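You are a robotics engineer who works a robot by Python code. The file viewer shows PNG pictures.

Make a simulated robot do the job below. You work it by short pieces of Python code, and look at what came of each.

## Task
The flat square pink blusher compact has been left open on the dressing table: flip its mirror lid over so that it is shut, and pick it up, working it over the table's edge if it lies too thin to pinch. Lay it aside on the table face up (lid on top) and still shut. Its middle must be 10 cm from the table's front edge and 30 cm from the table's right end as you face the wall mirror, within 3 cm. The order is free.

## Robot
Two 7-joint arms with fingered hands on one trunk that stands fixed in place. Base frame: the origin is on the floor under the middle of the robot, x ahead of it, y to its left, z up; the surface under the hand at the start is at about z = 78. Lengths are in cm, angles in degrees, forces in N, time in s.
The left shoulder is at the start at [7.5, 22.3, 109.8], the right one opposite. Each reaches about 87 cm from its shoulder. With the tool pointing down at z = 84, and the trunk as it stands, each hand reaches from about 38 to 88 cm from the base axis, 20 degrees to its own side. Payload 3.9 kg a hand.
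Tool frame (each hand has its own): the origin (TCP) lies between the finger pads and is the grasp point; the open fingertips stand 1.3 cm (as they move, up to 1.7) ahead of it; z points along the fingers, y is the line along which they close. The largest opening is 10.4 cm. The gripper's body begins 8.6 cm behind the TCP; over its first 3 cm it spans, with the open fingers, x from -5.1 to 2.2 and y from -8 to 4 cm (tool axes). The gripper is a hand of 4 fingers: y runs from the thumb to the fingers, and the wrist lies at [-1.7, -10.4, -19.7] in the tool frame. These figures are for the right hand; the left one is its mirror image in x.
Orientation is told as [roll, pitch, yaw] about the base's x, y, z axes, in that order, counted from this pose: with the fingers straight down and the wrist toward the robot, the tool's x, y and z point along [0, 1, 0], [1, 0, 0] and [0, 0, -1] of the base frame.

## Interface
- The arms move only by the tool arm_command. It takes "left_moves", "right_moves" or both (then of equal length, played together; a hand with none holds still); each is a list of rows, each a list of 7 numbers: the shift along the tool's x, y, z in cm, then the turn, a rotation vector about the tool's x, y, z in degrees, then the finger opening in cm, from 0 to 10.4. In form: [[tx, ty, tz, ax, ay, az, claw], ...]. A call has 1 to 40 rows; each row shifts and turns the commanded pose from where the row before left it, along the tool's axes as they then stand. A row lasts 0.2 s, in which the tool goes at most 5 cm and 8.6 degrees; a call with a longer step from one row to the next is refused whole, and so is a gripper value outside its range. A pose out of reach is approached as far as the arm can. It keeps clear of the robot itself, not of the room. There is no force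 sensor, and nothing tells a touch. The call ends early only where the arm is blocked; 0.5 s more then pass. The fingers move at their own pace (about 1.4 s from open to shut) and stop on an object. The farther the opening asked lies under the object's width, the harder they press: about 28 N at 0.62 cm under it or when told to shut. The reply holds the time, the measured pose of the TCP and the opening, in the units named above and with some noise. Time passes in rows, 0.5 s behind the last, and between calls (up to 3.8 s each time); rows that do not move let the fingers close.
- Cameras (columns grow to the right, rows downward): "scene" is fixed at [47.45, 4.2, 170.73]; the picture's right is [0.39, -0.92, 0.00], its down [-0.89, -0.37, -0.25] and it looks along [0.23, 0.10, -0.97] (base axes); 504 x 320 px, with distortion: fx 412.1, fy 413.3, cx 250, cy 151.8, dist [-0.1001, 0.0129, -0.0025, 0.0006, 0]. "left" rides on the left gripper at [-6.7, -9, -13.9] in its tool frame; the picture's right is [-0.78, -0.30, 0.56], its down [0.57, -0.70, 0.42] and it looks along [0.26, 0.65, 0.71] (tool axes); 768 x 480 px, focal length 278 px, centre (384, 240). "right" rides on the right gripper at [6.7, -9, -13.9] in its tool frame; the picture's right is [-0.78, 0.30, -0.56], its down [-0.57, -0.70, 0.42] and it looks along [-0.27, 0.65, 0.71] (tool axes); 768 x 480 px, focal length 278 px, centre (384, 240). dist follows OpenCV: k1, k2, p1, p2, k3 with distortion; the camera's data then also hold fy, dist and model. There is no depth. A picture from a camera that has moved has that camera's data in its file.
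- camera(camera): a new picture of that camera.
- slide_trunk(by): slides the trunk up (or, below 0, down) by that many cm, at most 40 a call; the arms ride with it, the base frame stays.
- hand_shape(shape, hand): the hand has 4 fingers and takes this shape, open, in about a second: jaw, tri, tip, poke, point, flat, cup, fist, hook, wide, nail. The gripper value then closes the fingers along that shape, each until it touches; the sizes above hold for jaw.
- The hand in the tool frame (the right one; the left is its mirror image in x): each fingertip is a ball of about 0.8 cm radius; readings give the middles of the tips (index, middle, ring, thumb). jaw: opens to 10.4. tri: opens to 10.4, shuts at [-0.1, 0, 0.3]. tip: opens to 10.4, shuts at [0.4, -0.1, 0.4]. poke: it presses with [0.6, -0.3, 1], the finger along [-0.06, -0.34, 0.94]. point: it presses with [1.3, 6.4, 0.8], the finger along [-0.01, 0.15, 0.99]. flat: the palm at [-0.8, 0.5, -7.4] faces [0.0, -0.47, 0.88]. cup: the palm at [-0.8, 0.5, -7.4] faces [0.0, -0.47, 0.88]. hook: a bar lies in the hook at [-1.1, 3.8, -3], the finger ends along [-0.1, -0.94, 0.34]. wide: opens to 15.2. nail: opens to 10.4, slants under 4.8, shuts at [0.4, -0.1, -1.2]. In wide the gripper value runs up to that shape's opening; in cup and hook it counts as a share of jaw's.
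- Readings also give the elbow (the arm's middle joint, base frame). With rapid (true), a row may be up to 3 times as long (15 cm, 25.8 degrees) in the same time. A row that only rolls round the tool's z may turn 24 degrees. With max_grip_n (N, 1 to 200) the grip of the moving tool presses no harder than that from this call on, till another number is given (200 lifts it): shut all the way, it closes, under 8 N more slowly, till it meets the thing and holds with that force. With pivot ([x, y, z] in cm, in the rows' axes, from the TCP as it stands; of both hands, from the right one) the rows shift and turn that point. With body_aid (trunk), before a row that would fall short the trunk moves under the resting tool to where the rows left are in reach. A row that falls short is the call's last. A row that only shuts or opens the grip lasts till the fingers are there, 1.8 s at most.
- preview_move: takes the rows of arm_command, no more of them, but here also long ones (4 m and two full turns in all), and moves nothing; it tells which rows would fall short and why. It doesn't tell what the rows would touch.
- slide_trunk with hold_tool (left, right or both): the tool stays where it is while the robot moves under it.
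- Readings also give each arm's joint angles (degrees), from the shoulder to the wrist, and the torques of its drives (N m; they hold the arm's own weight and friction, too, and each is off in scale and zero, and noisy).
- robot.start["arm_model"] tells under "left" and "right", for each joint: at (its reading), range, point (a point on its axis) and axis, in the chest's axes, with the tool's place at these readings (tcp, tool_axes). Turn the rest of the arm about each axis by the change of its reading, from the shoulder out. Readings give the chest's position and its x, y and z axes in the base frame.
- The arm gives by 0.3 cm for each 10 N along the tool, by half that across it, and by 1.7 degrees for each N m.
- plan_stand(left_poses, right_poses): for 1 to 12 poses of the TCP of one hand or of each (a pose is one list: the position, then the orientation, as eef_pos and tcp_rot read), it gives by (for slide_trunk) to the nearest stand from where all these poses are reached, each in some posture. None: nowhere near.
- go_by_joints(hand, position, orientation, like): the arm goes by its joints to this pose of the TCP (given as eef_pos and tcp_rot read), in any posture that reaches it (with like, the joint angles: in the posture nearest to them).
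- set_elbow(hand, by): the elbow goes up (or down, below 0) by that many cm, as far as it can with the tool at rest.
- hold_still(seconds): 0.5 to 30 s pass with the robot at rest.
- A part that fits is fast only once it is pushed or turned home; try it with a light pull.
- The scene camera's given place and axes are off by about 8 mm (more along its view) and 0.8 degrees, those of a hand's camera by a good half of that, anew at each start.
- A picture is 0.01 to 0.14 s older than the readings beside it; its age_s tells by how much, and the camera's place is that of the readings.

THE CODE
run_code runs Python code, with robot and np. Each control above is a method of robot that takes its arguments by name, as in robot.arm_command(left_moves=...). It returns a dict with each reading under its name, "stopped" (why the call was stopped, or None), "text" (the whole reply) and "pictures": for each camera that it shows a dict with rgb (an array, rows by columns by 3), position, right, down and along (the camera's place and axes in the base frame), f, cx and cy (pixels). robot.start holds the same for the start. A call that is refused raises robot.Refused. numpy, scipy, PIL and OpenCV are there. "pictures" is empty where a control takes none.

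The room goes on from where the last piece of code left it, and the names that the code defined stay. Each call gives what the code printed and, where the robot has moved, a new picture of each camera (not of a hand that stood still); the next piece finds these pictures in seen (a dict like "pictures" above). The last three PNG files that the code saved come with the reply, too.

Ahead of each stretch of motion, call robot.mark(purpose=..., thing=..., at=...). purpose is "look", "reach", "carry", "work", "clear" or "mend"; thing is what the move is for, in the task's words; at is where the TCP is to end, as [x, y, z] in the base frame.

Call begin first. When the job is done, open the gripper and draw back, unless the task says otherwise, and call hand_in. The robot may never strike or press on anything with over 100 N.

Request:
begin()

```text
The code runs in /workdir/runs/start0.
time: 0.0
left_eef_pos: [46.17, 32.44, 98.93]
left_tcp_rot: [-0.1, -0.1, 0.1]
left_width: 10.36
left_shape: jaw
left_fingertips: [[-1.23, 5.9, 0.35], [1.09, 6.0, 0.46], [3.45, 6.07, 0.01], [-0.01, -5.97, 0.11]]
left_joint angles: [14.2, 42.0, 14.3, 139.7, 46.2, -112.6, 27.8]
left_joint torques: [6.12, 6.26, 3.24, 3.81, -0.83, 0.54, -0.14]
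left_elbow: [16.87, 41.7, 90.25]
right_eef_pos: [59.12, -10.96, 101.37]
right_tcp_rot: [0.1, -0.1, 0.1]
right_width: 10.37
right_shape: jaw
right_fingertips: [[1.18, 5.91, 0.33], [-1.11, 6.02, 0.37], [-3.5, 5.95, 0.0], [-0.02, -5.99, 0.1]]
right_joint angles: [58.3, 48.0, -37.1, 116.8, 48.3, -100.0, 60.6]
right_joint torques: [12.93, 4.29, 7.42, 1.66, -1.95, 0.78, 0.07]
right_elbow: [31.98, -37.97, 103.69]
trunk travel left (down, up): [-55.0, 39.0]
chest position: [-0.03, 0.04, 109.66]
chest axes: [[1.0, 0.0, -0.0002], [0.0, 1.0, -0.0001], [0.0002, 0.0001, 1.0]]
at 0 s; pictures: scene, right, left
```

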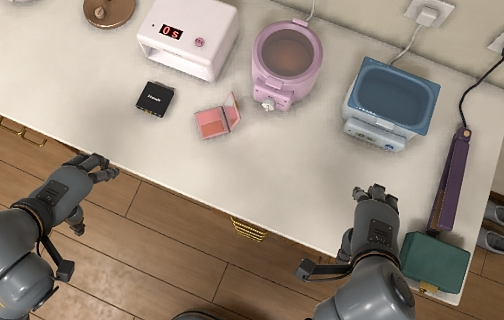

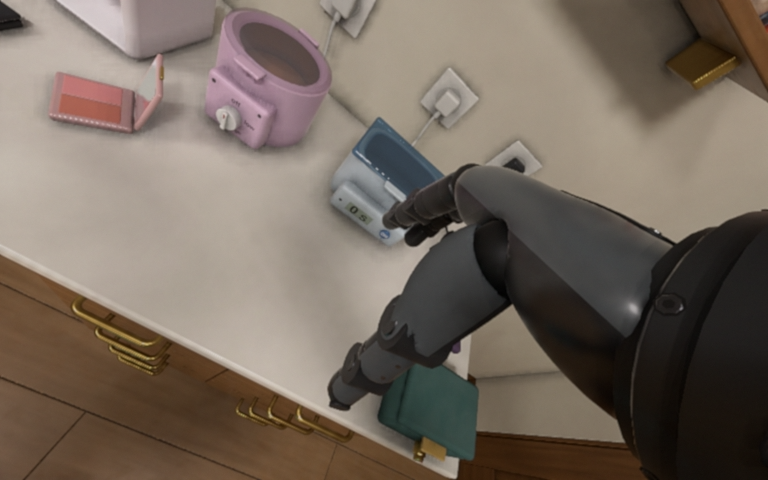

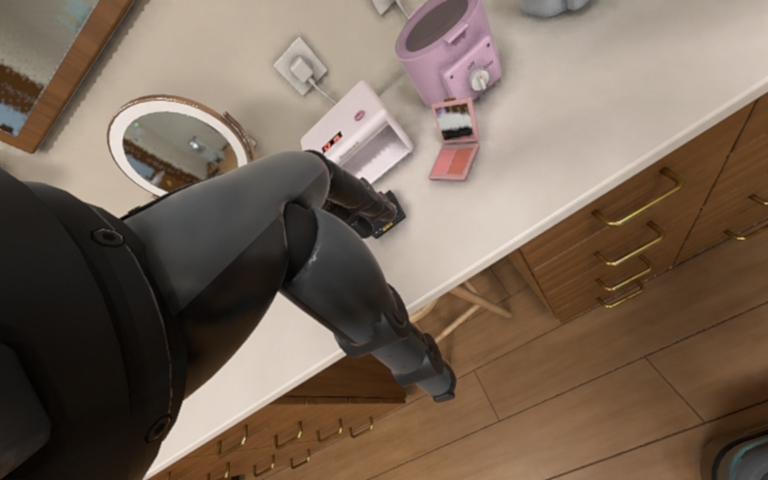

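```python
import numpy as np, cv2
from PIL import Image
print(robot.start.keys())
for k,v in robot.start.items():
    if k not in ('pictures','text'): print(k, v)
for c,p in robot.start['pictures'].items():
    print(c, {k:v for k,v in p.items() if k!='rgb'})
P0=robot.start['pictures']
def crop(p,box,s,name):
    im=Image.fromarray(p['rgb']).crop(box)
    im=im.resize((im.width*s,im.height*s),Image.BICUBIC); im.save(name)
crop(P0['scene'],(0,0,504,320),3,'scene.png')
crop(P0['scene'],(180,80,260,150),12,'s1.png')
crop(P0['right'],(30,30,190,150),7,'r1.png')
```

```text
dict_keys(['stopped', 'text', 'time', 'left_eef_pos', 'left_tcp_rot', 'left_width', 'left_shape', 'left_fingertips', 'left_joint angles', 'left_joint torques', 'left_elbow', 'right_eef_pos', 'right_tcp_rot', 'right_width', 'right_shape', 'right_fingertips', 'right_joint angles', 'right_joint torques', 'right_elbow', 'trunk travel left (down, up)', 'chest position', 'chest axes', 'pictures', 'arm_model'])
stopped None
time 0.0
left_eef_pos [46.17, 32.44, 98.93]
left_tcp_rot [-0.1, -0.1, 0.1]
left_width 10.36
left_shape jaw
left_fingertips [[-1.23, 5.9, 0.35], [1.09, 6.0, 0.46], [3.45, 6.07, 0.01], [-0.01, -5.97, 0.11]]
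left_joint angles [14.2, 42.0, 14.3, 139.7, 46.2, -112.6, 27.8]
left_joint torques [6.12, 6.26, 3.24, 3.81, -0.83, 0.54, -0.14]
left_elbow [16.87, 41.7, 90.25]
right_eef_pos [59.12, -10.96, 101.37]
right_tcp_rot [0.1, -0.1, 0.1]
right_width 10.37
right_shape jaw
right_fingertips [[1.18, 5.91, 0.33], [-1.11, 6.02, 0.37], [-3.5, 5.95, 0.0], [-0.02, -5.99, 0.1]]
right_joint angles [58.3, 48.0, -37.1, 116.8, 48.3, -100.0, 60.6]
right_joint torques [12.93, 4.29, 7.42, 1.66, -1.95, 0.78, 0.07]
right_elbow [31.98, -37.97, 103.69]
trunk travel left (down, up) [-55.0, 39.0]
chest position [-0.03, 0.04, 109.66]
chest axes [[1.0, 0.0, -0.0002], [0.0, 1.0, -0.0001], [0.0002, 0.0001, 1.0]]
arm_model {'left': {'at': [14.2, 41.98, 14.26, 139.67, 46.16, -112.57, 27.77], 'range': [[-66.0, 170.0], [-23.0, 147.0], [-147.0, 147.0], [2.0, 144.0], [-164.0, 164.0], [-115.0, 115.0], [-172.0, 172.0]], 'point': [[6.98, 15.35, 0.01], [7.49, 22.28, 0.07], [9.42, 28.01, -6.15], [16.65, 41.72, -19.5], [23.76, 38.57, -11.29], [35.83, 34.05, 8.93], [39.13, 34.05, 4.54]], 'axis': [[0.0, -0.9553, -0.2956], [0.9694, -0.0725, 0.2345], [-0.2228, -0.6607, 0.7168], [0.3386, -0.742, -0.5786], [-0.4218, 0.43, -0.7982], [-0.3721, -0.8849, -0.2801], [-0.6016, 0.0002, 0.7988]], 'slides': [False, False, False, False, False, False, False], 'tcp': [46.27, 32.36, -10.72], 'tool_axes': [[0.0, 1.0, -0.0002], [1.0, 0.0, -0.0002], [-0.0002, -0.0002, -1.0]]}, 'right': {'at': [58.26, 48.01, -37.1, 116.78, 48.31, -100.03, 60.62], 'range': [[-66.0, 170.0], [-23.0, 147.0], [-147.0, 147.0], [2.0, 144.0], [-164.0, 164.0], [-115.0, 115.0], [-172.0, 172.0]], 'point': [[6.98, -15.36, 0.01], [8.73, -22.02, 0.94], [15.07, -27.43, -1.49], [31.88, -38.11, -6.15], [37.8, -29.53, -1.76], [48.57, -12.65, 11.43], [51.88, -12.65, 7.04]], 'axis':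 [[0.0, -0.9554, 0.2955], [-0.5259, -0.2513, -0.8126], [0.7304, -0.6229, -0.2801], [-0.0303, -0.4393, 0.8979], [0.28, 0.8586, 0.4295], [0.6964, -0.4896, 0.5247], [0.6019, 0.0003, -0.7986]], 'slides': [False, False, False, False, False, False, False], 'tcp': [59.02, -10.96, -8.23], 'tool_axes': [[-0.001, 1.0, -0.0004], [1.0, 0.001, 0.0001], [0.0001, -0.0004, -1.0]]}}
scene {'position': array([ 47.45,   4.2 , 170.73]), 'right': array([ 0.3865, -0.9223,  0.    ]), 'down': array([-0.8926, -0.374 , -0.2516]), 'along': array([ 0.2321,  0.0972, -0.9678]), 'f': 412.1, 'cx': 250.0, 'cy': 151.8, 'fy': 413.3, 'dist': array([-0.1001,  0.0129, -0.0025,  0.0006,  0.    ]), 'model': 'radial', 'age_s': 0.112}
right {'position': array([ 49.94,  -4.16, 115.33]), 'right': array([ 0.2978, -0.7749,  0.5575]), 'down': array([-0.7002, -0.5743, -0.4242]), 'along': array([ 0.6488, -0.2641, -0.7136]), 'f': 277.7, 'cx': 384.0, 'cy': 240.0, 'age_s': 0.083}
left {'position': array([ 37.33,  25.55, 112.81]), 'right': array([-0.2972, -0.7762, -0.5561]), 'down': array([-0.7013,  0.5727, -0.4246]), 'along': array([ 0.648 ,  0.2638, -0.7145]), 'f': 277.7, 'cx': 384.0, 'cy': 240.0, 'age_s': 0.082}
at 0 s; pictures: scene.png, s1.png, r1.png
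```

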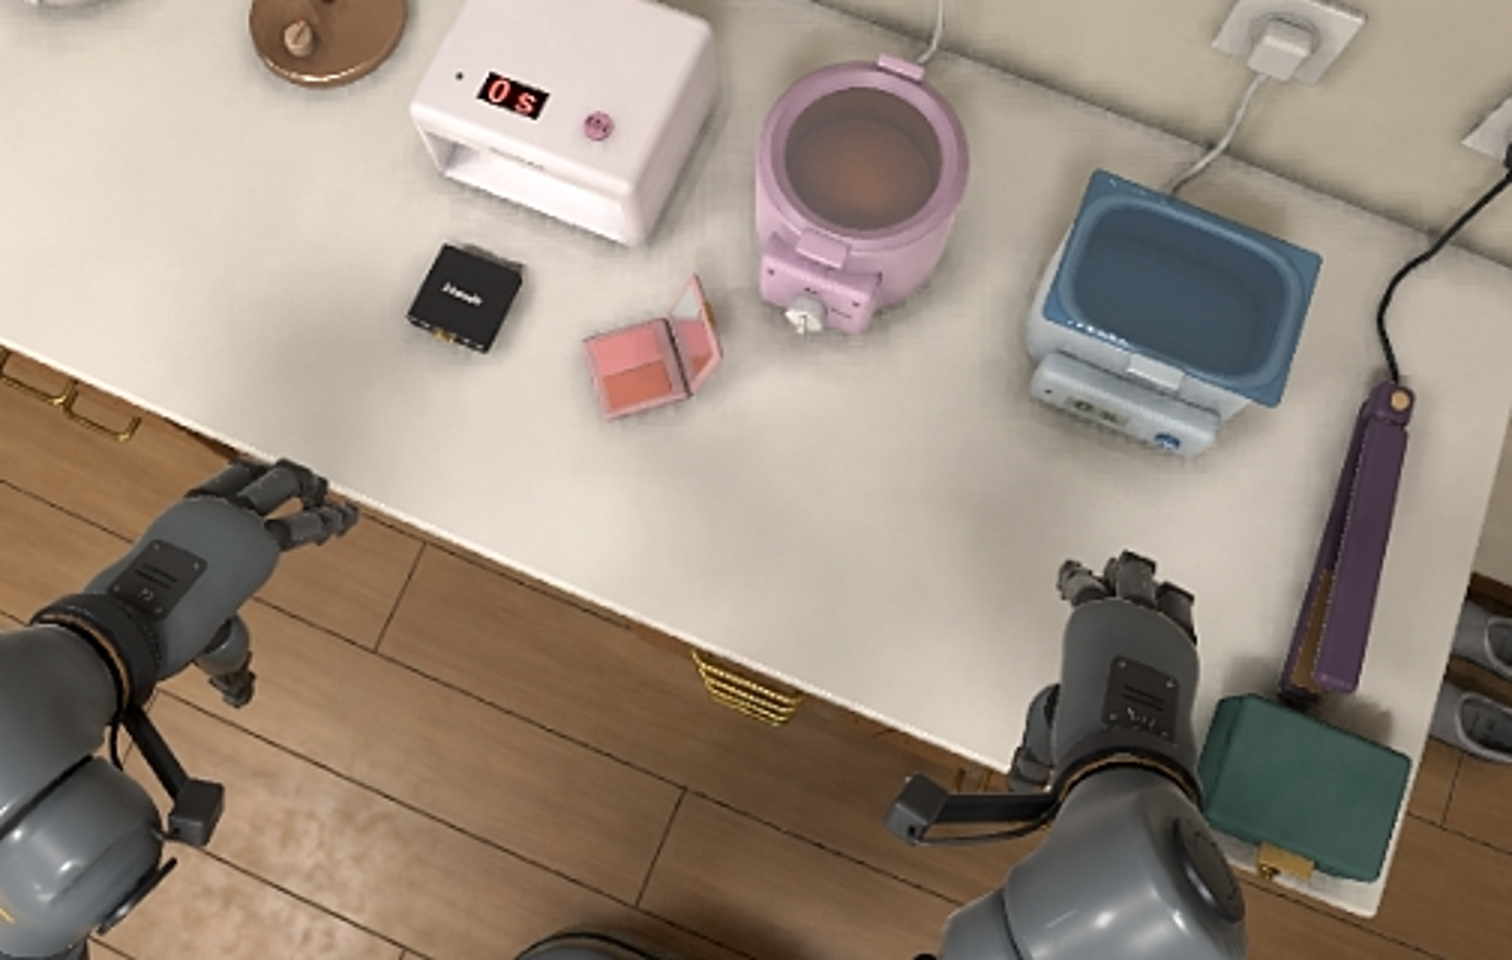

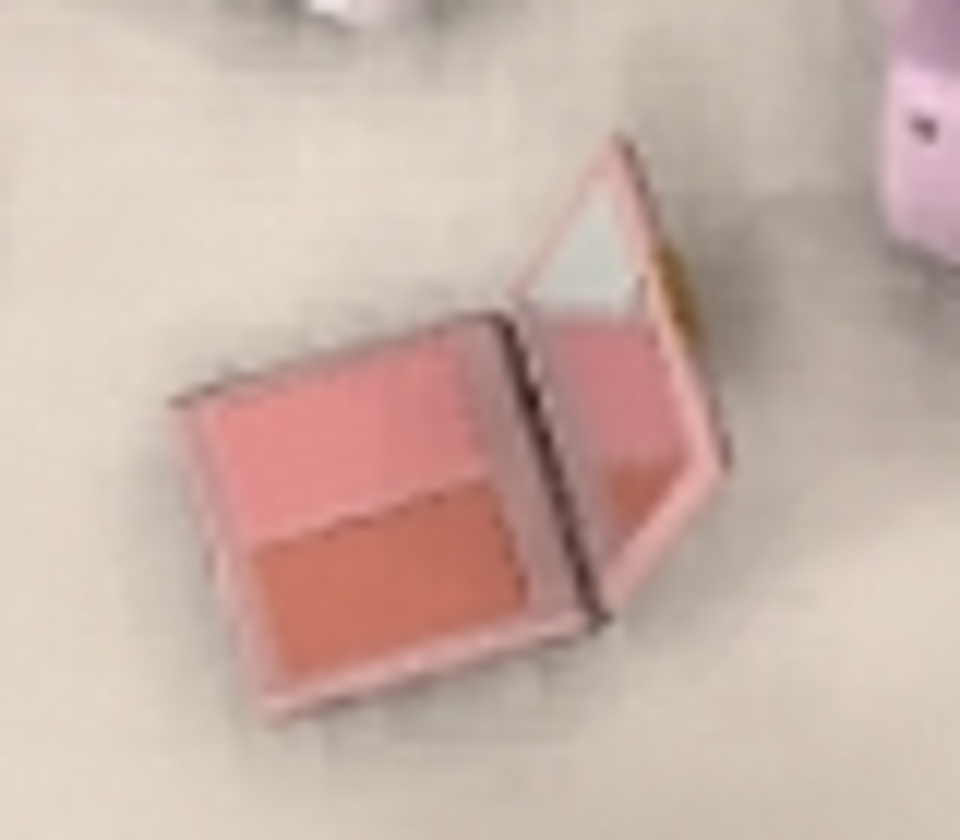

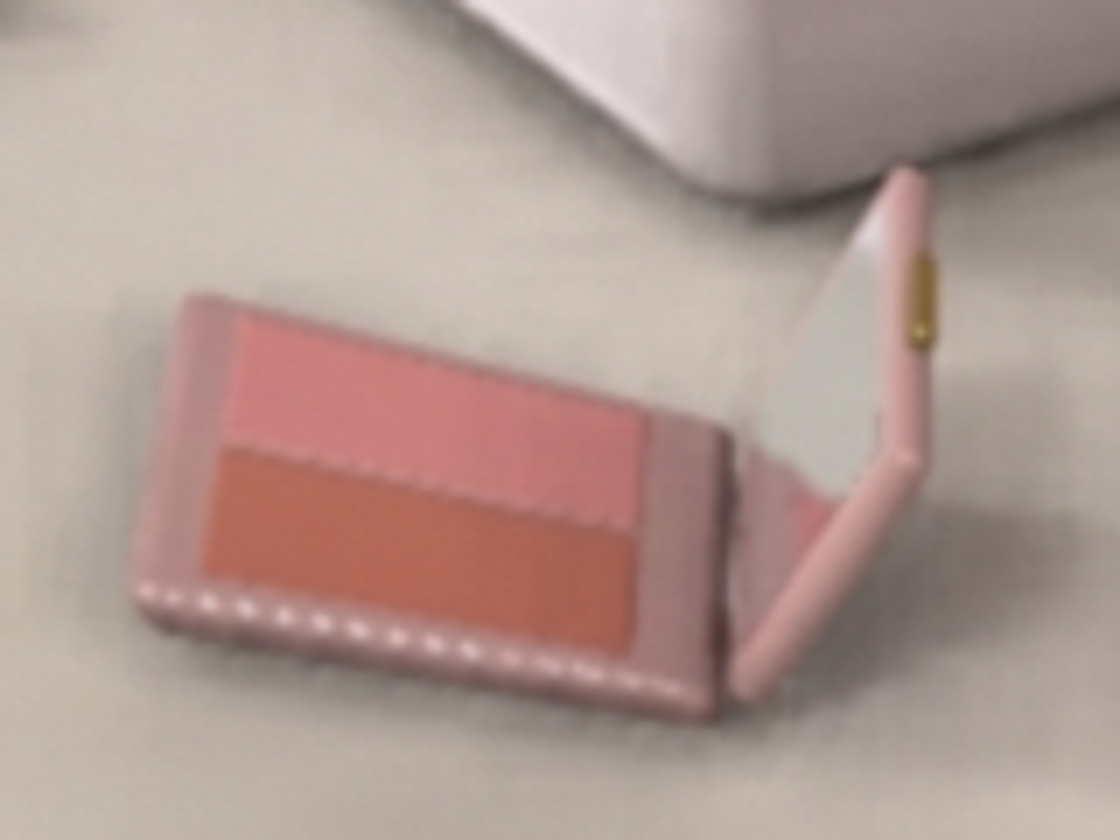

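```python
crop(P0['left'],(410,80,510,195),8,'l1.png')
crop(P0['right'],(330,320,500,480),6,'r2.png')
crop(P0['scene'],(390,200,504,320),8,'s2.png')
def ray(p,u,v):
    f=p['f'];fy=p.get('fy',f)
    x=(u-p['cx'])/f;y=(v-p['cy'])/fy
    if 'dist' in p and p['dist'] is not None:
        K=np.array([[f,0,p['cx']],[0,fy,p['cy']],[0,0,1.]])
        x,y=cv2.undistortPoints(np.array([[[u,v]]],float),K,np.array(p['dist'],float))[0,0]
    d=x*np.array(p['right'])+y*np.array(p['down'])+np.array(p['along'])
    return np.array(p['position'],float),d/np.linalg.norm(d)
def onz(p,u,v,z):
    o,d=ray(p,u,v);return o+d*(z-o[2])/d[2]
def proj(p,X):
    X=np.atleast_2d(np.array(X,float))-p['position']
    c=np.stack([X@p['right'],X@p['down'],X@p['along']],1)
    K=np.array([[p['f'],0,p['cx']],[0,p.get('fy',p['f']),p['cy']],[0,0,1.]])
    d=np.array(p.get('dist',np.zeros(5)),float)
    return cv2.projectPoints(c,np.zeros(3),np.zeros(3),K,d)[0][:,0]
def tri(obs):
    A=np.zeros((3,3));b=np.zeros(3);L=[]
    for p,u,v in obs:
        o,d=ray(p,u,v);M=np.eye(3)-np.outer(d,d);A+=M;b+=M@o;L.append((M,o))
    X=np.linalg.solve(A,b)
    return X,[round(float(np.linalg.norm(M@(X-o))),2) for M,o in L]
np.set_printoptions(precision=2,suppress=True)
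S=P0['scene'];R=P0['right'];L=P0['left']
def sp(x,y):return (S,180+x/12-.5,80+y/12-.5)
def rp(x,y):return (R,30+x/7-.5,30+y/7-.5)
for n,a,b in [('base front far',(172,405),(188,297)),('base front near',(265,718),(135,598)),('base hinge near',(603,625),(715,700)),('base hinge far',(500,313),(728,430)),('lid top far',(620,135),(908,170)),('lid top near',(727,470),(915,462))]:
    print(n,tri([sp(*a),rp(*b)]))
for u,v in [(0,343),(400,512),(700,642),(1000,770),(1375,915),(1512,385)]:
    print(onz(S,u/3-.5,v/3-.5,78))
```

```text
base front far (array([73.59, 29.3 , 78.16]), [0.44, 0.44])
base front near (array([68.41, 24.97, 78.08]), [0.39, 0.39])
base hinge near (array([72.58, 19.48, 78.51]), [0.42, 0.42])
base hinge far (array([77.84, 23.94, 78.3 ]), [0.49, 0.49])
lid top far (array([79.68, 21.81, 85.1 ]), [0.47, 0.47])
lid top near (array([74.47, 17.4 , 84.94]), [0.49, 0.49])
[54.51 74.56 78.  ]
[55.12 36.87 78.  ]
[55.03 11.55 78.  ]
[ 54.85 -12.51  78.  ]
[ 55.31 -42.16  78.  ]
[ 99.22 -41.55  78.  ]
at 0 s; pictures: l1.png, r2.png, s2.png
```

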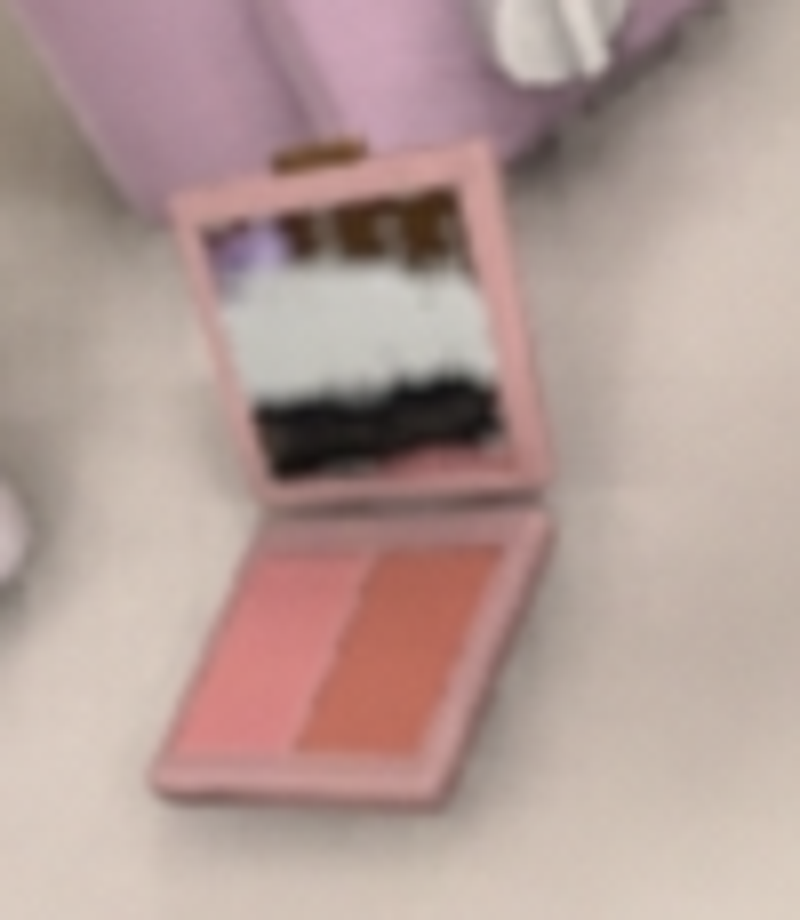

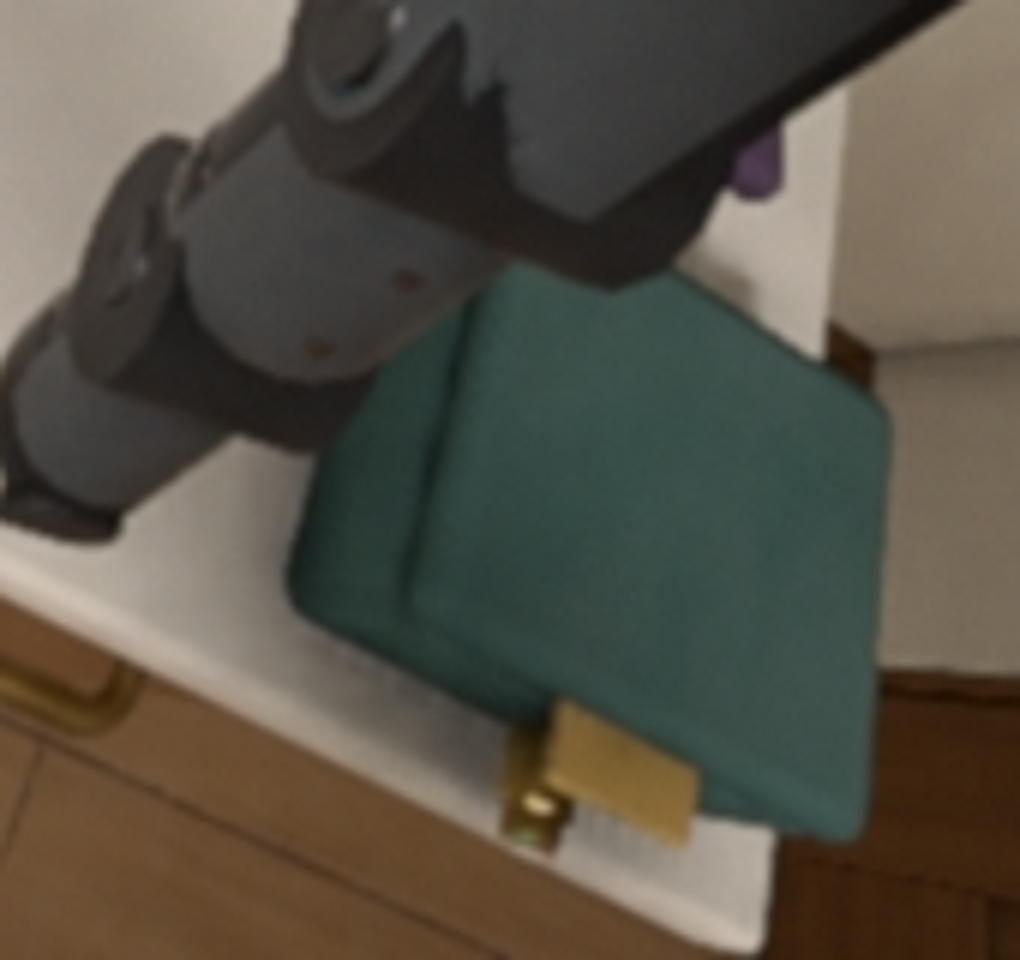

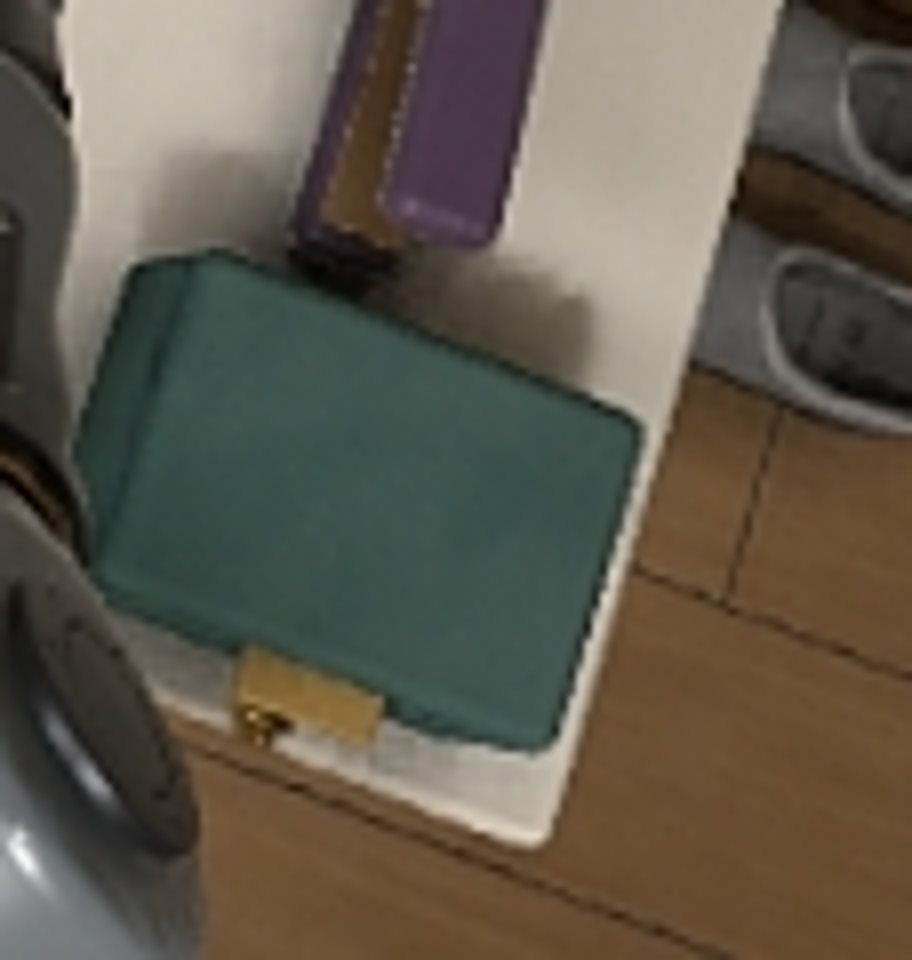

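```python
def lp(x,y):return (L,410+x/8-.5,80+y/8-.5)
pts={'bff':[sp(172,405),rp(188,297),lp(152,778)],'bfn':[sp(265,712),rp(135,592),lp(443,790)],'bhn':[sp(603,622),rp(715,698),lp(550,515)],'bhf':[sp(500,316),rp(728,430),lp(268,514)],'ltf':[sp(617,135),rp(900,170),lp(170,198)],'ltn':[sp(722,470),rp(905,462),lp(495,142)],
'pan_f':[sp(250,548),rp(226,450),lp(296,752)],'pan_h':[sp(487,477),rp(640,535),lp(378,550)]}
for k,o in pts.items(): print(k,tri(o),tri(o[1:])[0])
print('corner',tri([(S,390+545/8-.5,200+845/8-.5),(R,330+762/6-.5,320+952/6-.5)]))
print('corner R',onz(R,330+762/6-.5,320+952/6-.5,78), onz(R,330+848/6-.5,320+100/6-.5,78))
for u,v in [(0,250),(200,347),(330,415)]: print('R edge',onz(R,u,v,78))
for u,v in [(767,92),(520,243),(200,440)]: print('L edge',onz(L,u,v,78))
print('knob',tri([(S,803/3-.5,318/3-.5),(R,225,118),(L,480,80)]))
print('black',[onz(S,u/3-.5,v/3-.5,79.3) for u,v in [(443,245),(523,265),(487,350),(407,320)]])
print('lamp corner',onz(S,637/3,245/3,78.3))
print('warmer latch',tri([(S,823/3,247/3),(R,250,68),(L,457,35)]))
print('warmer panel L top',tri([(S,770/3,272/3),(R,215,80),(L,449,79)]))
from scipy.spatial.transform import Rotation as Ro
B0=np.array([[0,1,0],[1,0,0],[0,0,-1.]]).T
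def Rm(rpy): return Ro.from_euler('xyz',rpy,degrees=True).as_matrix()@B0
def rpy(Rt): return Ro.from_matrix(Rt@B0.T).as_euler('xyz',degrees=True)
for yaw in (-50,40):
    print(yaw, robot.plan_stand(left_poses=[[73,24.4,79.7,0,0,yaw],[73,24.4,90,0,0,yaw]])['text'])
print(robot.plan_stand(left_poses=[[65,-12,79.7,0,0,-50],[65,-12,79.7,0,0,0]])['text'])
```

```text
bff (array([72.24, 27.17, 80.82]), [1.56, 0.36, 1.26]) [71.65 26.05 81.28]
bfn (array([67.23, 23.02, 80.95]), [1.49, 0.38, 1.26]) [66.79 22.05 81.29]
bhn (array([71.32, 18.08, 80.9 ]), [1.27, 0.35, 1.06]) [70.91 17.33 81.15]
bhf (array([76.15, 22.04, 81.12]), [1.54, 0.41, 1.18]) [75.51 21.05 81.51]
ltf (array([78.15, 20.31, 87.1 ]), [1.43, 0.34, 1.14]) [77.34 19.37 87.48]
ltn (array([72.93, 16.03, 87.19]), [1.45, 0.38, 1.14]) [72.36 15.17 87.45]
pan_f (array([70.15, 24.6 , 80.99]), [1.51, 0.4, 1.19]) [69.69 23.59 81.34]
pan_h (array([73.09, 20.95, 81.2 ]), [1.52, 0.45, 1.15]) [72.63 20.   81.48]
corner (array([ 54.99, -41.78,  78.76]), [0.11, 0.11])
corner R [ 54.99 -42.58  78.  ] [ 77.11 -42.53  78.  ]
R edge [55.21 15.42 78.  ]
R edge [55.38 -3.32 78.  ]
R edge [ 55.07 -20.45  78.  ]
L edge [54.3  -5.29 78.  ]
L edge [54.71 21.68 78.  ]
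L edge [55.48 89.13 78.  ]
knob (array([78.91, 12.08, 84.29]), [1.46, 0.36, 1.13])
black [array([75.98, 43.15, 79.3 ]), array([76.89, 36.37, 79.3 ]), array([69.31, 35.89, 79.3 ]), array([69.11, 42.93, 79.3 ])]
lamp corner [82.27 28.72 78.3 ]
warmer latch (array([81.83, 11.94, 90.92]), [1.44, 0.28, 1.21])
warmer panel L top (array([80.71, 15.39, 86.72]), [1.23, 0.47, 0.83])
-50 by: None
40 by: 0.0
by: None
at 0 s; pictures: scene
```

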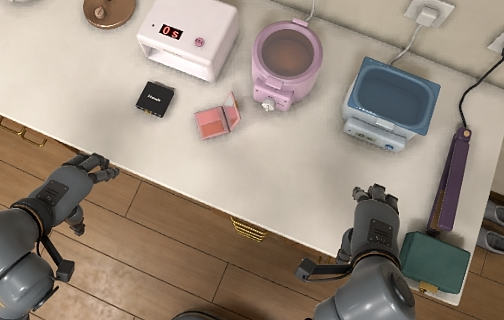

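```python
from scipy.optimize import least_squares
AM=robot.start['arm_model']
def fk(h,q,chest=np.array([0,0,109.66])):
    m=AM[h];Rr=np.eye(3);t=np.zeros(3);P=[]
    for i in range(7):
        a=np.array(m['axis'][i]);p=np.array(m['point'][i])
        P.append(Rr@p+t+chest)
        Ri=Ro.from_rotvec(a/np.linalg.norm(a)*np.radians(q[i]-m['at'][i])).as_matrix()
        t=Rr@(p-Ri@p)+t;Rr=Rr@Ri
    return Rr@np.array(m['tcp'])+t+chest,Rr@np.array(m['tool_axes']).T,P
def ik(h,pos,r,q0,chest=np.array([0,0,109.66]),w=0.002):
    rg=np.array(AM[h]['range']);Rt=Rm(r)
    def f(q):
        p,Rr,_=fk(h,q,chest)
        return np.r_[p-pos,np.degrees(Ro.from_matrix(Rr@Rt.T).as_rotvec())*.5,w*(q-q0)]
    s=least_squares(f,np.clip(q0,rg[:,0]+1.1,rg[:,1]-1.1),bounds=(rg[:,0]+1,rg[:,1]-1))
    return s.x,np.linalg.norm(s.fun[:6])
qL=np.array(AM['left']['at']);qR=np.array(AM['right']['at'])
for name,pos in [('compact',[73,24,79.7]),('target',[65,-12,79.7])]:
  for yaw in (-70,-50,-30,-10,10,40,60):
    for h,q0 in (('left',qL),('right',qR)):
        q,e=ik(h,np.array(pos),[0,0,yaw],q0)
        print(name,yaw,h,q.round(0),round(e,2),fk(h,q)[2][3].round(0))
```

```text
compact -70 left [ 69.  26. -23.  23.  77. -78. -73.] 0.08 [ 37.  27. 105.]
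compact -70 right [  96.  -21. -110.   21.   89.  -79.  131.] 13.54 [ 30.  -2. 107.]
compact -50 left [ 51.  25.  -9.  55.  55. -76. -43.] 0.0 [33. 30. 96.]
compact -50 right [  95.  -21. -116.   21.   89.  -71.  116.] 10.79 [ 30.  -2. 107.]
compact -30 left [ 43.  26. -13.  68.  44. -70. -16.] 0.0 [30. 31. 93.]
compact -30 right [  95.  -21. -119.   21.   89.  -61.  101.] 8.15 [ 30.  -3. 106.]
compact -10 left [ 40.  26. -17.  74.  30. -69.  10.] 0.0 [29. 31. 92.]
compact -10 right [  94.  -19. -119.   21.   89.  -50.   84.] 5.94 [ 31.  -3. 106.]
compact 10 left [ 40.  24. -21.  74.  16. -73.  35.] 0.0 [29. 31. 92.]
compact 10 right [  92.  -17. -114.   21.   89.  -41.   62.] 4.5 [ 32.  -4. 106.]
compact 40 left [ 46.  21. -28.  66.   5. -84.  67.] 0.0 [31. 28. 93.]
compact 40 right [ 89. -12. -91.  21.  90. -35.  16.] 4.38 [ 33.  -6. 106.]
compact 60 left [ 53.  18. -31.  55.   4. -92.  86.] 0.0 [33. 26. 95.]
compact 60 right [ 86. -10. -72.  21.  91. -40. -17.] 5.69 [ 33.  -7. 106.]
target -70 left [ 57.  -1. -28.  58.  47. -71. -29.] 0.0 [33. 16. 95.]
target -70 right [  57.   22.  -56.   74.   26. -112.  118.] 0.0 [ 34. -26.  97.]
target -50 left [ 51.   0. -34.  67.  33. -68.  -2.] 0.0 [31. 17. 93.]
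target -50 right [  53.   29.  -57.   85.   24. -102.  103.] 0.0 [ 33. -30.  96.]
target -30 left [ 50.  -1. -39.  70.  19. -70.  24.] 0.0 [31. 17. 92.]
target -30 right [ 49.  35. -56.  93.  23. -91.  88.] 0.0 [ 31. -33.  96.]
target -10 left [ 51.  -3. -43.  67.   8. -75.  47.] 0.0 [30. 15. 93.]
target -10 right [ 46.  40. -54.  98.  26. -78.  70.] 0.0 [ 29. -36.  96.]
target 10 left [ 55.  -6. -46.  59.   3. -83.  69.] 0.0 [31. 13. 94.]
target 10 right [ 44.  44. -50.  99.  34. -67.  48.] 0.0 [ 28. -38.  96.]
target 40 left [ 69. -15. -50.  36.   9. -92.  97.] 0.01 [ 31.   7. 100.]
target 40 right [ 43.  45. -44.  95.  57. -60.   7.] 0.0 [ 28. -38.  96.]
target 60 left [  93.  -19. -109.   21.   87.  -86.  120.] 1.18 [ 31.   3. 106.]
target 60 right [ 44.  39. -35.  87.  70. -67. -23.] 0.0 [ 29. -36.  96.]
at 0 s; pictures: none, as the robot has not moved
```

```python
def row(p0,R0,p1,R1,w):
    return list(R0.T@(np.array(p1)-p0))+list(np.degrees(Ro.from_matrix(R0.T@R1).as_rotvec()))+[w]
st=robot.start
pL=np.array(st['left_eef_pos']);RL=Rm(st['left_tcp_rot'])
for yaw in (-50,-30,0,40):
    r=robot.preview_move(left_moves=[row(pL,RL,[73,24,92],Rm([0,0,yaw]),8),[0,0,12.3,0,0,0,8]])
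    print(yaw,r['text'])
r=robot.preview_move(left_moves=[row(pL,RL,[77.5,19.5,92],Rm([0,0,-50]),8),[0,0,7,0,0,0,8]]);print(r['text'])
```

```text
-50 every row is in reach
left fingertips at the last pose, as now bent (base frame): [[75.9, 18.6, 79.4], [77.7, 20.0, 79.3], [79.6, 21.6, 79.7], [69.2, 28.5, 79.6]]
-30 every row is in reach
left fingertips at the last pose, as now bent (base frame): [[77.6, 19.9, 79.4], [78.8, 21.9, 79.3], [80.0, 23.9, 79.7], [67.9, 26.9, 79.6]]
0 every row is in reach
left fingertips at the last pose, as now bent (base frame): [[78.9, 22.7, 79.4], [79.1, 25.0, 79.3], [79.1, 27.4, 79.7], [67.1, 23.9, 79.6]]
40 every row is in reach
left fingertips at the last pose, as now bent (base frame): [[78.3, 26.8, 79.4], [76.9, 28.6, 79.3], [75.4, 30.4, 79.7], [68.4, 20.1, 79.6]]
every row is in reach
left fingertips at the last pose, as now bent (base frame): [[80.4, 14.1, 84.7], [82.3, 15.5, 84.5], [84.1, 17.0, 84.9], [73.7, 24.0, 84.9]]
at 0 s; pictures: scene
```

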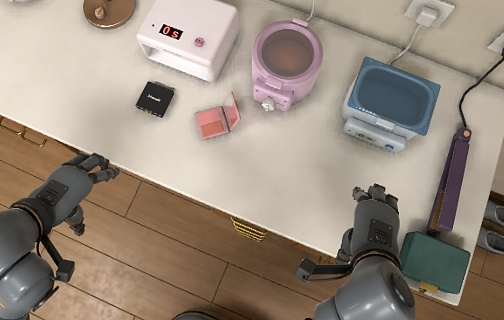

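```python
def adj(p,e):
    q=dict(p);Rr=Ro.from_rotvec(np.radians(e[3:])).as_matrix()
    q['position']=np.array(p['position'])+e[:3]
    for k in('right','down','along'): q[k]=Rr@np.array(p[k])
    return q
cams=[S,R,L];ci={id(S):0,id(R):1,id(L):2}
def model(m):
    cx,cy,zt,th,a,b,ang=m   # centre, top of base, front direction, depth, width, lid angle
    f=np.array([np.cos(np.radians(th)),np.sin(np.radians(th)),0]);s=np.array([f[1],-f[0],0]);z=np.array([0,0,1.])
    c=np.array([cx,cy,zt]);h=c-f*a/2;l=f*np.cos(np.radians(ang))+z*np.sin(np.radians(ang))
    return {'bff':c+f*a/2+s*b/2,'bfn':c+f*a/2-s*b/2,'bhn':h-s*b/2,'bhf':h+s*b/2,'ltf':h+l*a+s*b/2,'ltn':h+l*a-s*b/2}
free={'pan_f':pts['pan_f'],'pan_h':pts['pan_h'],'knob':[(S,803/3-.5,318/3-.5),(R,225,118),(L,480,80)],'latch':[(S,823/3,247/3),(R,250,68),(L,457,35)],'led':[(S,770/3,272/3),(R,215,80),(L,449,79)]}
edge=[(S,u/3-.5,v/3-.5) for u,v in [(0,343),(400,512),(700,642),(1000,770)]]+[(R,0,250),(R,200,347),(R,330,415),(L,767,92),(L,520,243),(L,200,440)]
cor=[(S,390+545/8-.5,200+845/8-.5),(R,330+762/6-.5,320+952/6-.5)]
def res(x):
    E=x[:18].reshape(3,6);C=[adj(c,e) for c,e in zip(cams,E)];m=x[18:25];ex,ey,eth,zt=x[25:29];F=x[29:].reshape(-1,3)
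    r=[E[0]/[.6,.6,1.,.6,.6,.6],E[1]/.35,E[2]/.35,[(zt-78)/.3,(m[2]-zt-.85)/.2]]
    M=model(m)
    for k in M:
        for p,u,v in pts[k]: r.append((proj(C[ci[id(p)]],M[k])[0]-[u,v])/1.)
    for X,o in zip(F,free.values()):
        for p,u,v in o: r.append((proj(C[ci[id(p)]],X)[0]-[u,v])/1.5)
    for p,u,v in edge:
        X=onz(C[ci[id(p)]],u,v,zt);r.append([(X[0]-ex-eth*(X[1]-ey))/.5])
    for p,u,v in cor: r.append((proj(C[ci[id(p)]],[ex,ey,zt])[0]-[u,v])/1.5)
    return np.concatenate(r)
x0=np.r_[np.zeros(18),72,23,79,128,7,7,113,55,-42,0,78,np.concatenate([tri(o)[0] for o in free.values()])]
s=least_squares(res,x0);print(s.x[:18].reshape(3,6),s.x[18:25],s.x[25:29],s.x[29:].reshape(-1,3),s.cost)
print(np.sqrt(np.diag(np.linalg.inv(s.jac.T@s.jac)))[18:29])
BA=s.x.copy()
```

```text
[[-0.04 -0.58 -0.57 -0.6  -0.05 -0.44]
 [-0.2  -0.48  0.01 -0.34  0.14 -0.03]
 [ 0.21  0.67 -0.34  0.33  0.21  0.43]] [ 72.47  22.52  79.38 130.02   6.76   6.59 111.81] [ 54.71 -43.35   0.    78.3 ] [[70.76 24.54 79.47]
 [73.89 20.83 79.52]
 [79.93 11.78 82.62]
 [82.84 11.67 89.59]
 [81.92 15.22 85.1 ]] 21.62986702158421
[0.41 0.34 0.31 0.48 0.08 0.11 0.74 0.4  0.63 0.01 0.27]
at 0 s; pictures: none, as the robot has not moved
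```

```python
from scipy.interpolate import CubicSpline, PchipInterpolator
CMD={'left':[np.array([46.2,32.42,98.93]),Rm([0,0,0]),10.4],'right':[np.array([59.08,-10.96,101.4]),Rm([0,0,0]),10.4]}
def rows_for(h,poses):
    p,Rr,w=CMD[h];out=[]
    for p1,r1,w1 in poses:
        R1=Rm(r1);out.append([float(v) for v in row(p,Rr,p1,R1,w1)]);p,Rr,w=np.array(p1,float),R1,w1
    return out,[p,Rr,w]
LOG=[]
def show(r,hs=('left',)):
    print('t',r['time'],'stopped',r['stopped'])
    for h in hs:
        print(h,r[h+'_eef_pos'],r[h+'_tcp_rot'],'w',r[h+'_width'],'cmd',CMD[h][0],rpy(CMD[h][1]))
        print('  tips',r[h+'_fingertips']);print('  q',r[h+'_joint angles'],'tau',r[h+'_joint torques'])
    print('  chest',r['chest position'])
def go(left=None,right=None,**kw):
    a={};end={}
    for h,ps in(('left',left),('right',right)):
        if ps is not None: a[h+'_moves'],end[h]=rows_for(h,ps)
    r=robot.arm_command(**a,**kw);LOG.append(r)
    CMD.update(end);show(r,tuple(end))
    if r['stopped']: print(r['text'])
    return r
def path(h,wps,n,ease=True):
    # smooth path through waypoints [(pos,rpy,w)], from the commanded pose
    A=np.array([np.r_[CMD[h][0],rpy(CMD[h][1]),CMD[h][2]]]+[np.r_[p,r,w] for p,r,w in wps],float)
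    d=np.sqrt((np.diff(A[:,:3],axis=0)**2).sum(1)+(np.diff(A[:,3:6],axis=0)**2).sum(1)*.1)+1e-6
    s=np.r_[0,np.cumsum(d)]/d.sum();f=PchipInterpolator(s,A)
    t=np.arange(1,n+1)/n
    if ease: t=.5-.5*np.cos(np.pi*t)
    return [(a[:3],a[3:6],float(np.clip(a[6],0,10.4))) for a in f(t)]
F=np.array([np.cos(np.radians(130)),np.sin(np.radians(130)),0]);SD=np.array([F[1],-F[0],0]);Z=np.array([0,0,1.])
H=np.array([74.64,19.93,79.4])
tgt=H-0.1*F-1.1*SD;tgt[2]=91
ps=path('left',[([62,24.5,96.5],[0,0,-28],8.5),(tgt,[0,0,-50],7.0)],13)
rw,_=rows_for('left',ps);print(np.abs(np.array(rw)).max(0))
robot.mark(purpose='reach',thing='mirror lid of the pink blusher compact',at=[float(v) for v in tgt])
r=go(left=ps)
```

```text
[ 1.03  3.69  1.27  0.    0.    6.03 10.35]
t 3.1 stopped None
left [73.92, 19.06, 91.16] [-0.2, 0.3, -50.2] w 7.08 cmd [73.86 19.15 91.  ] [  0.   0. -50.]
  tips [[-1.12, 4.18, 0.36], [1.11, 4.29, 0.39], [3.3, 4.36, 0.02], [0.03, -4.32, 0.38]]
  q [60.8, 33.0, -22.6, 61.8, 66.8, -79.1, -28.3] tau [15.07, 5.22, 3.91, 6.46, -0.27, 0.57, -0.16]
  chest [-0.04, -0.08, 109.72]
at 3 s; pictures: scene, left
```

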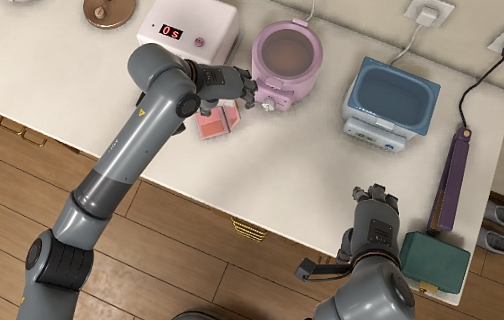

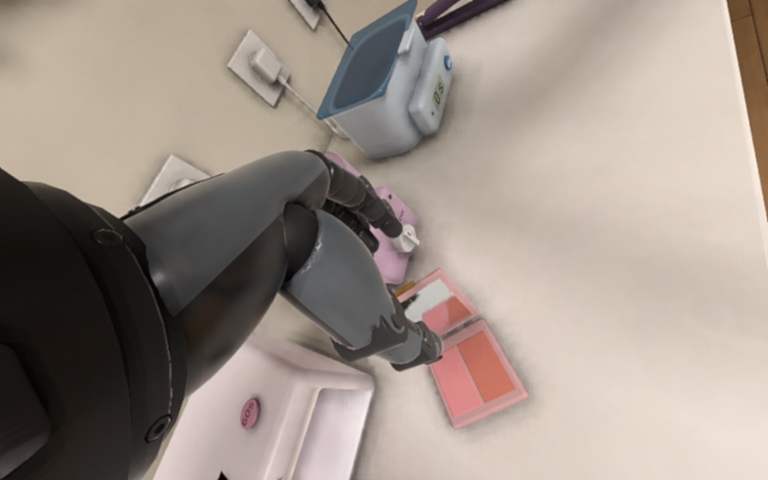

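```python
L1=seen['left'];S1=seen['scene']
R1=robot.camera(camera='right')['pictures']['right']
crop(L1,(380,255,540,440),6,'l1.png')
crop(R1,(0,0,260,170),5,'r1.png')
crop(S1,(170,50,290,150),9,'s1.png')
print({k:v for k,v in L1.items() if k!='rgb'})
```

```text
{'position': array([ 63.07,  21.56, 105.03]), 'right': array([-0.79, -0.27, -0.55]), 'down': array([-0.01,  0.91, -0.42]), 'along': array([ 0.62, -0.33, -0.72]), 'f': 277.7, 'cx': 384.0, 'cy': 240.0, 'age_s': 0.109}
at 3 s; pictures: l1.png, r1.png, s1.png
```

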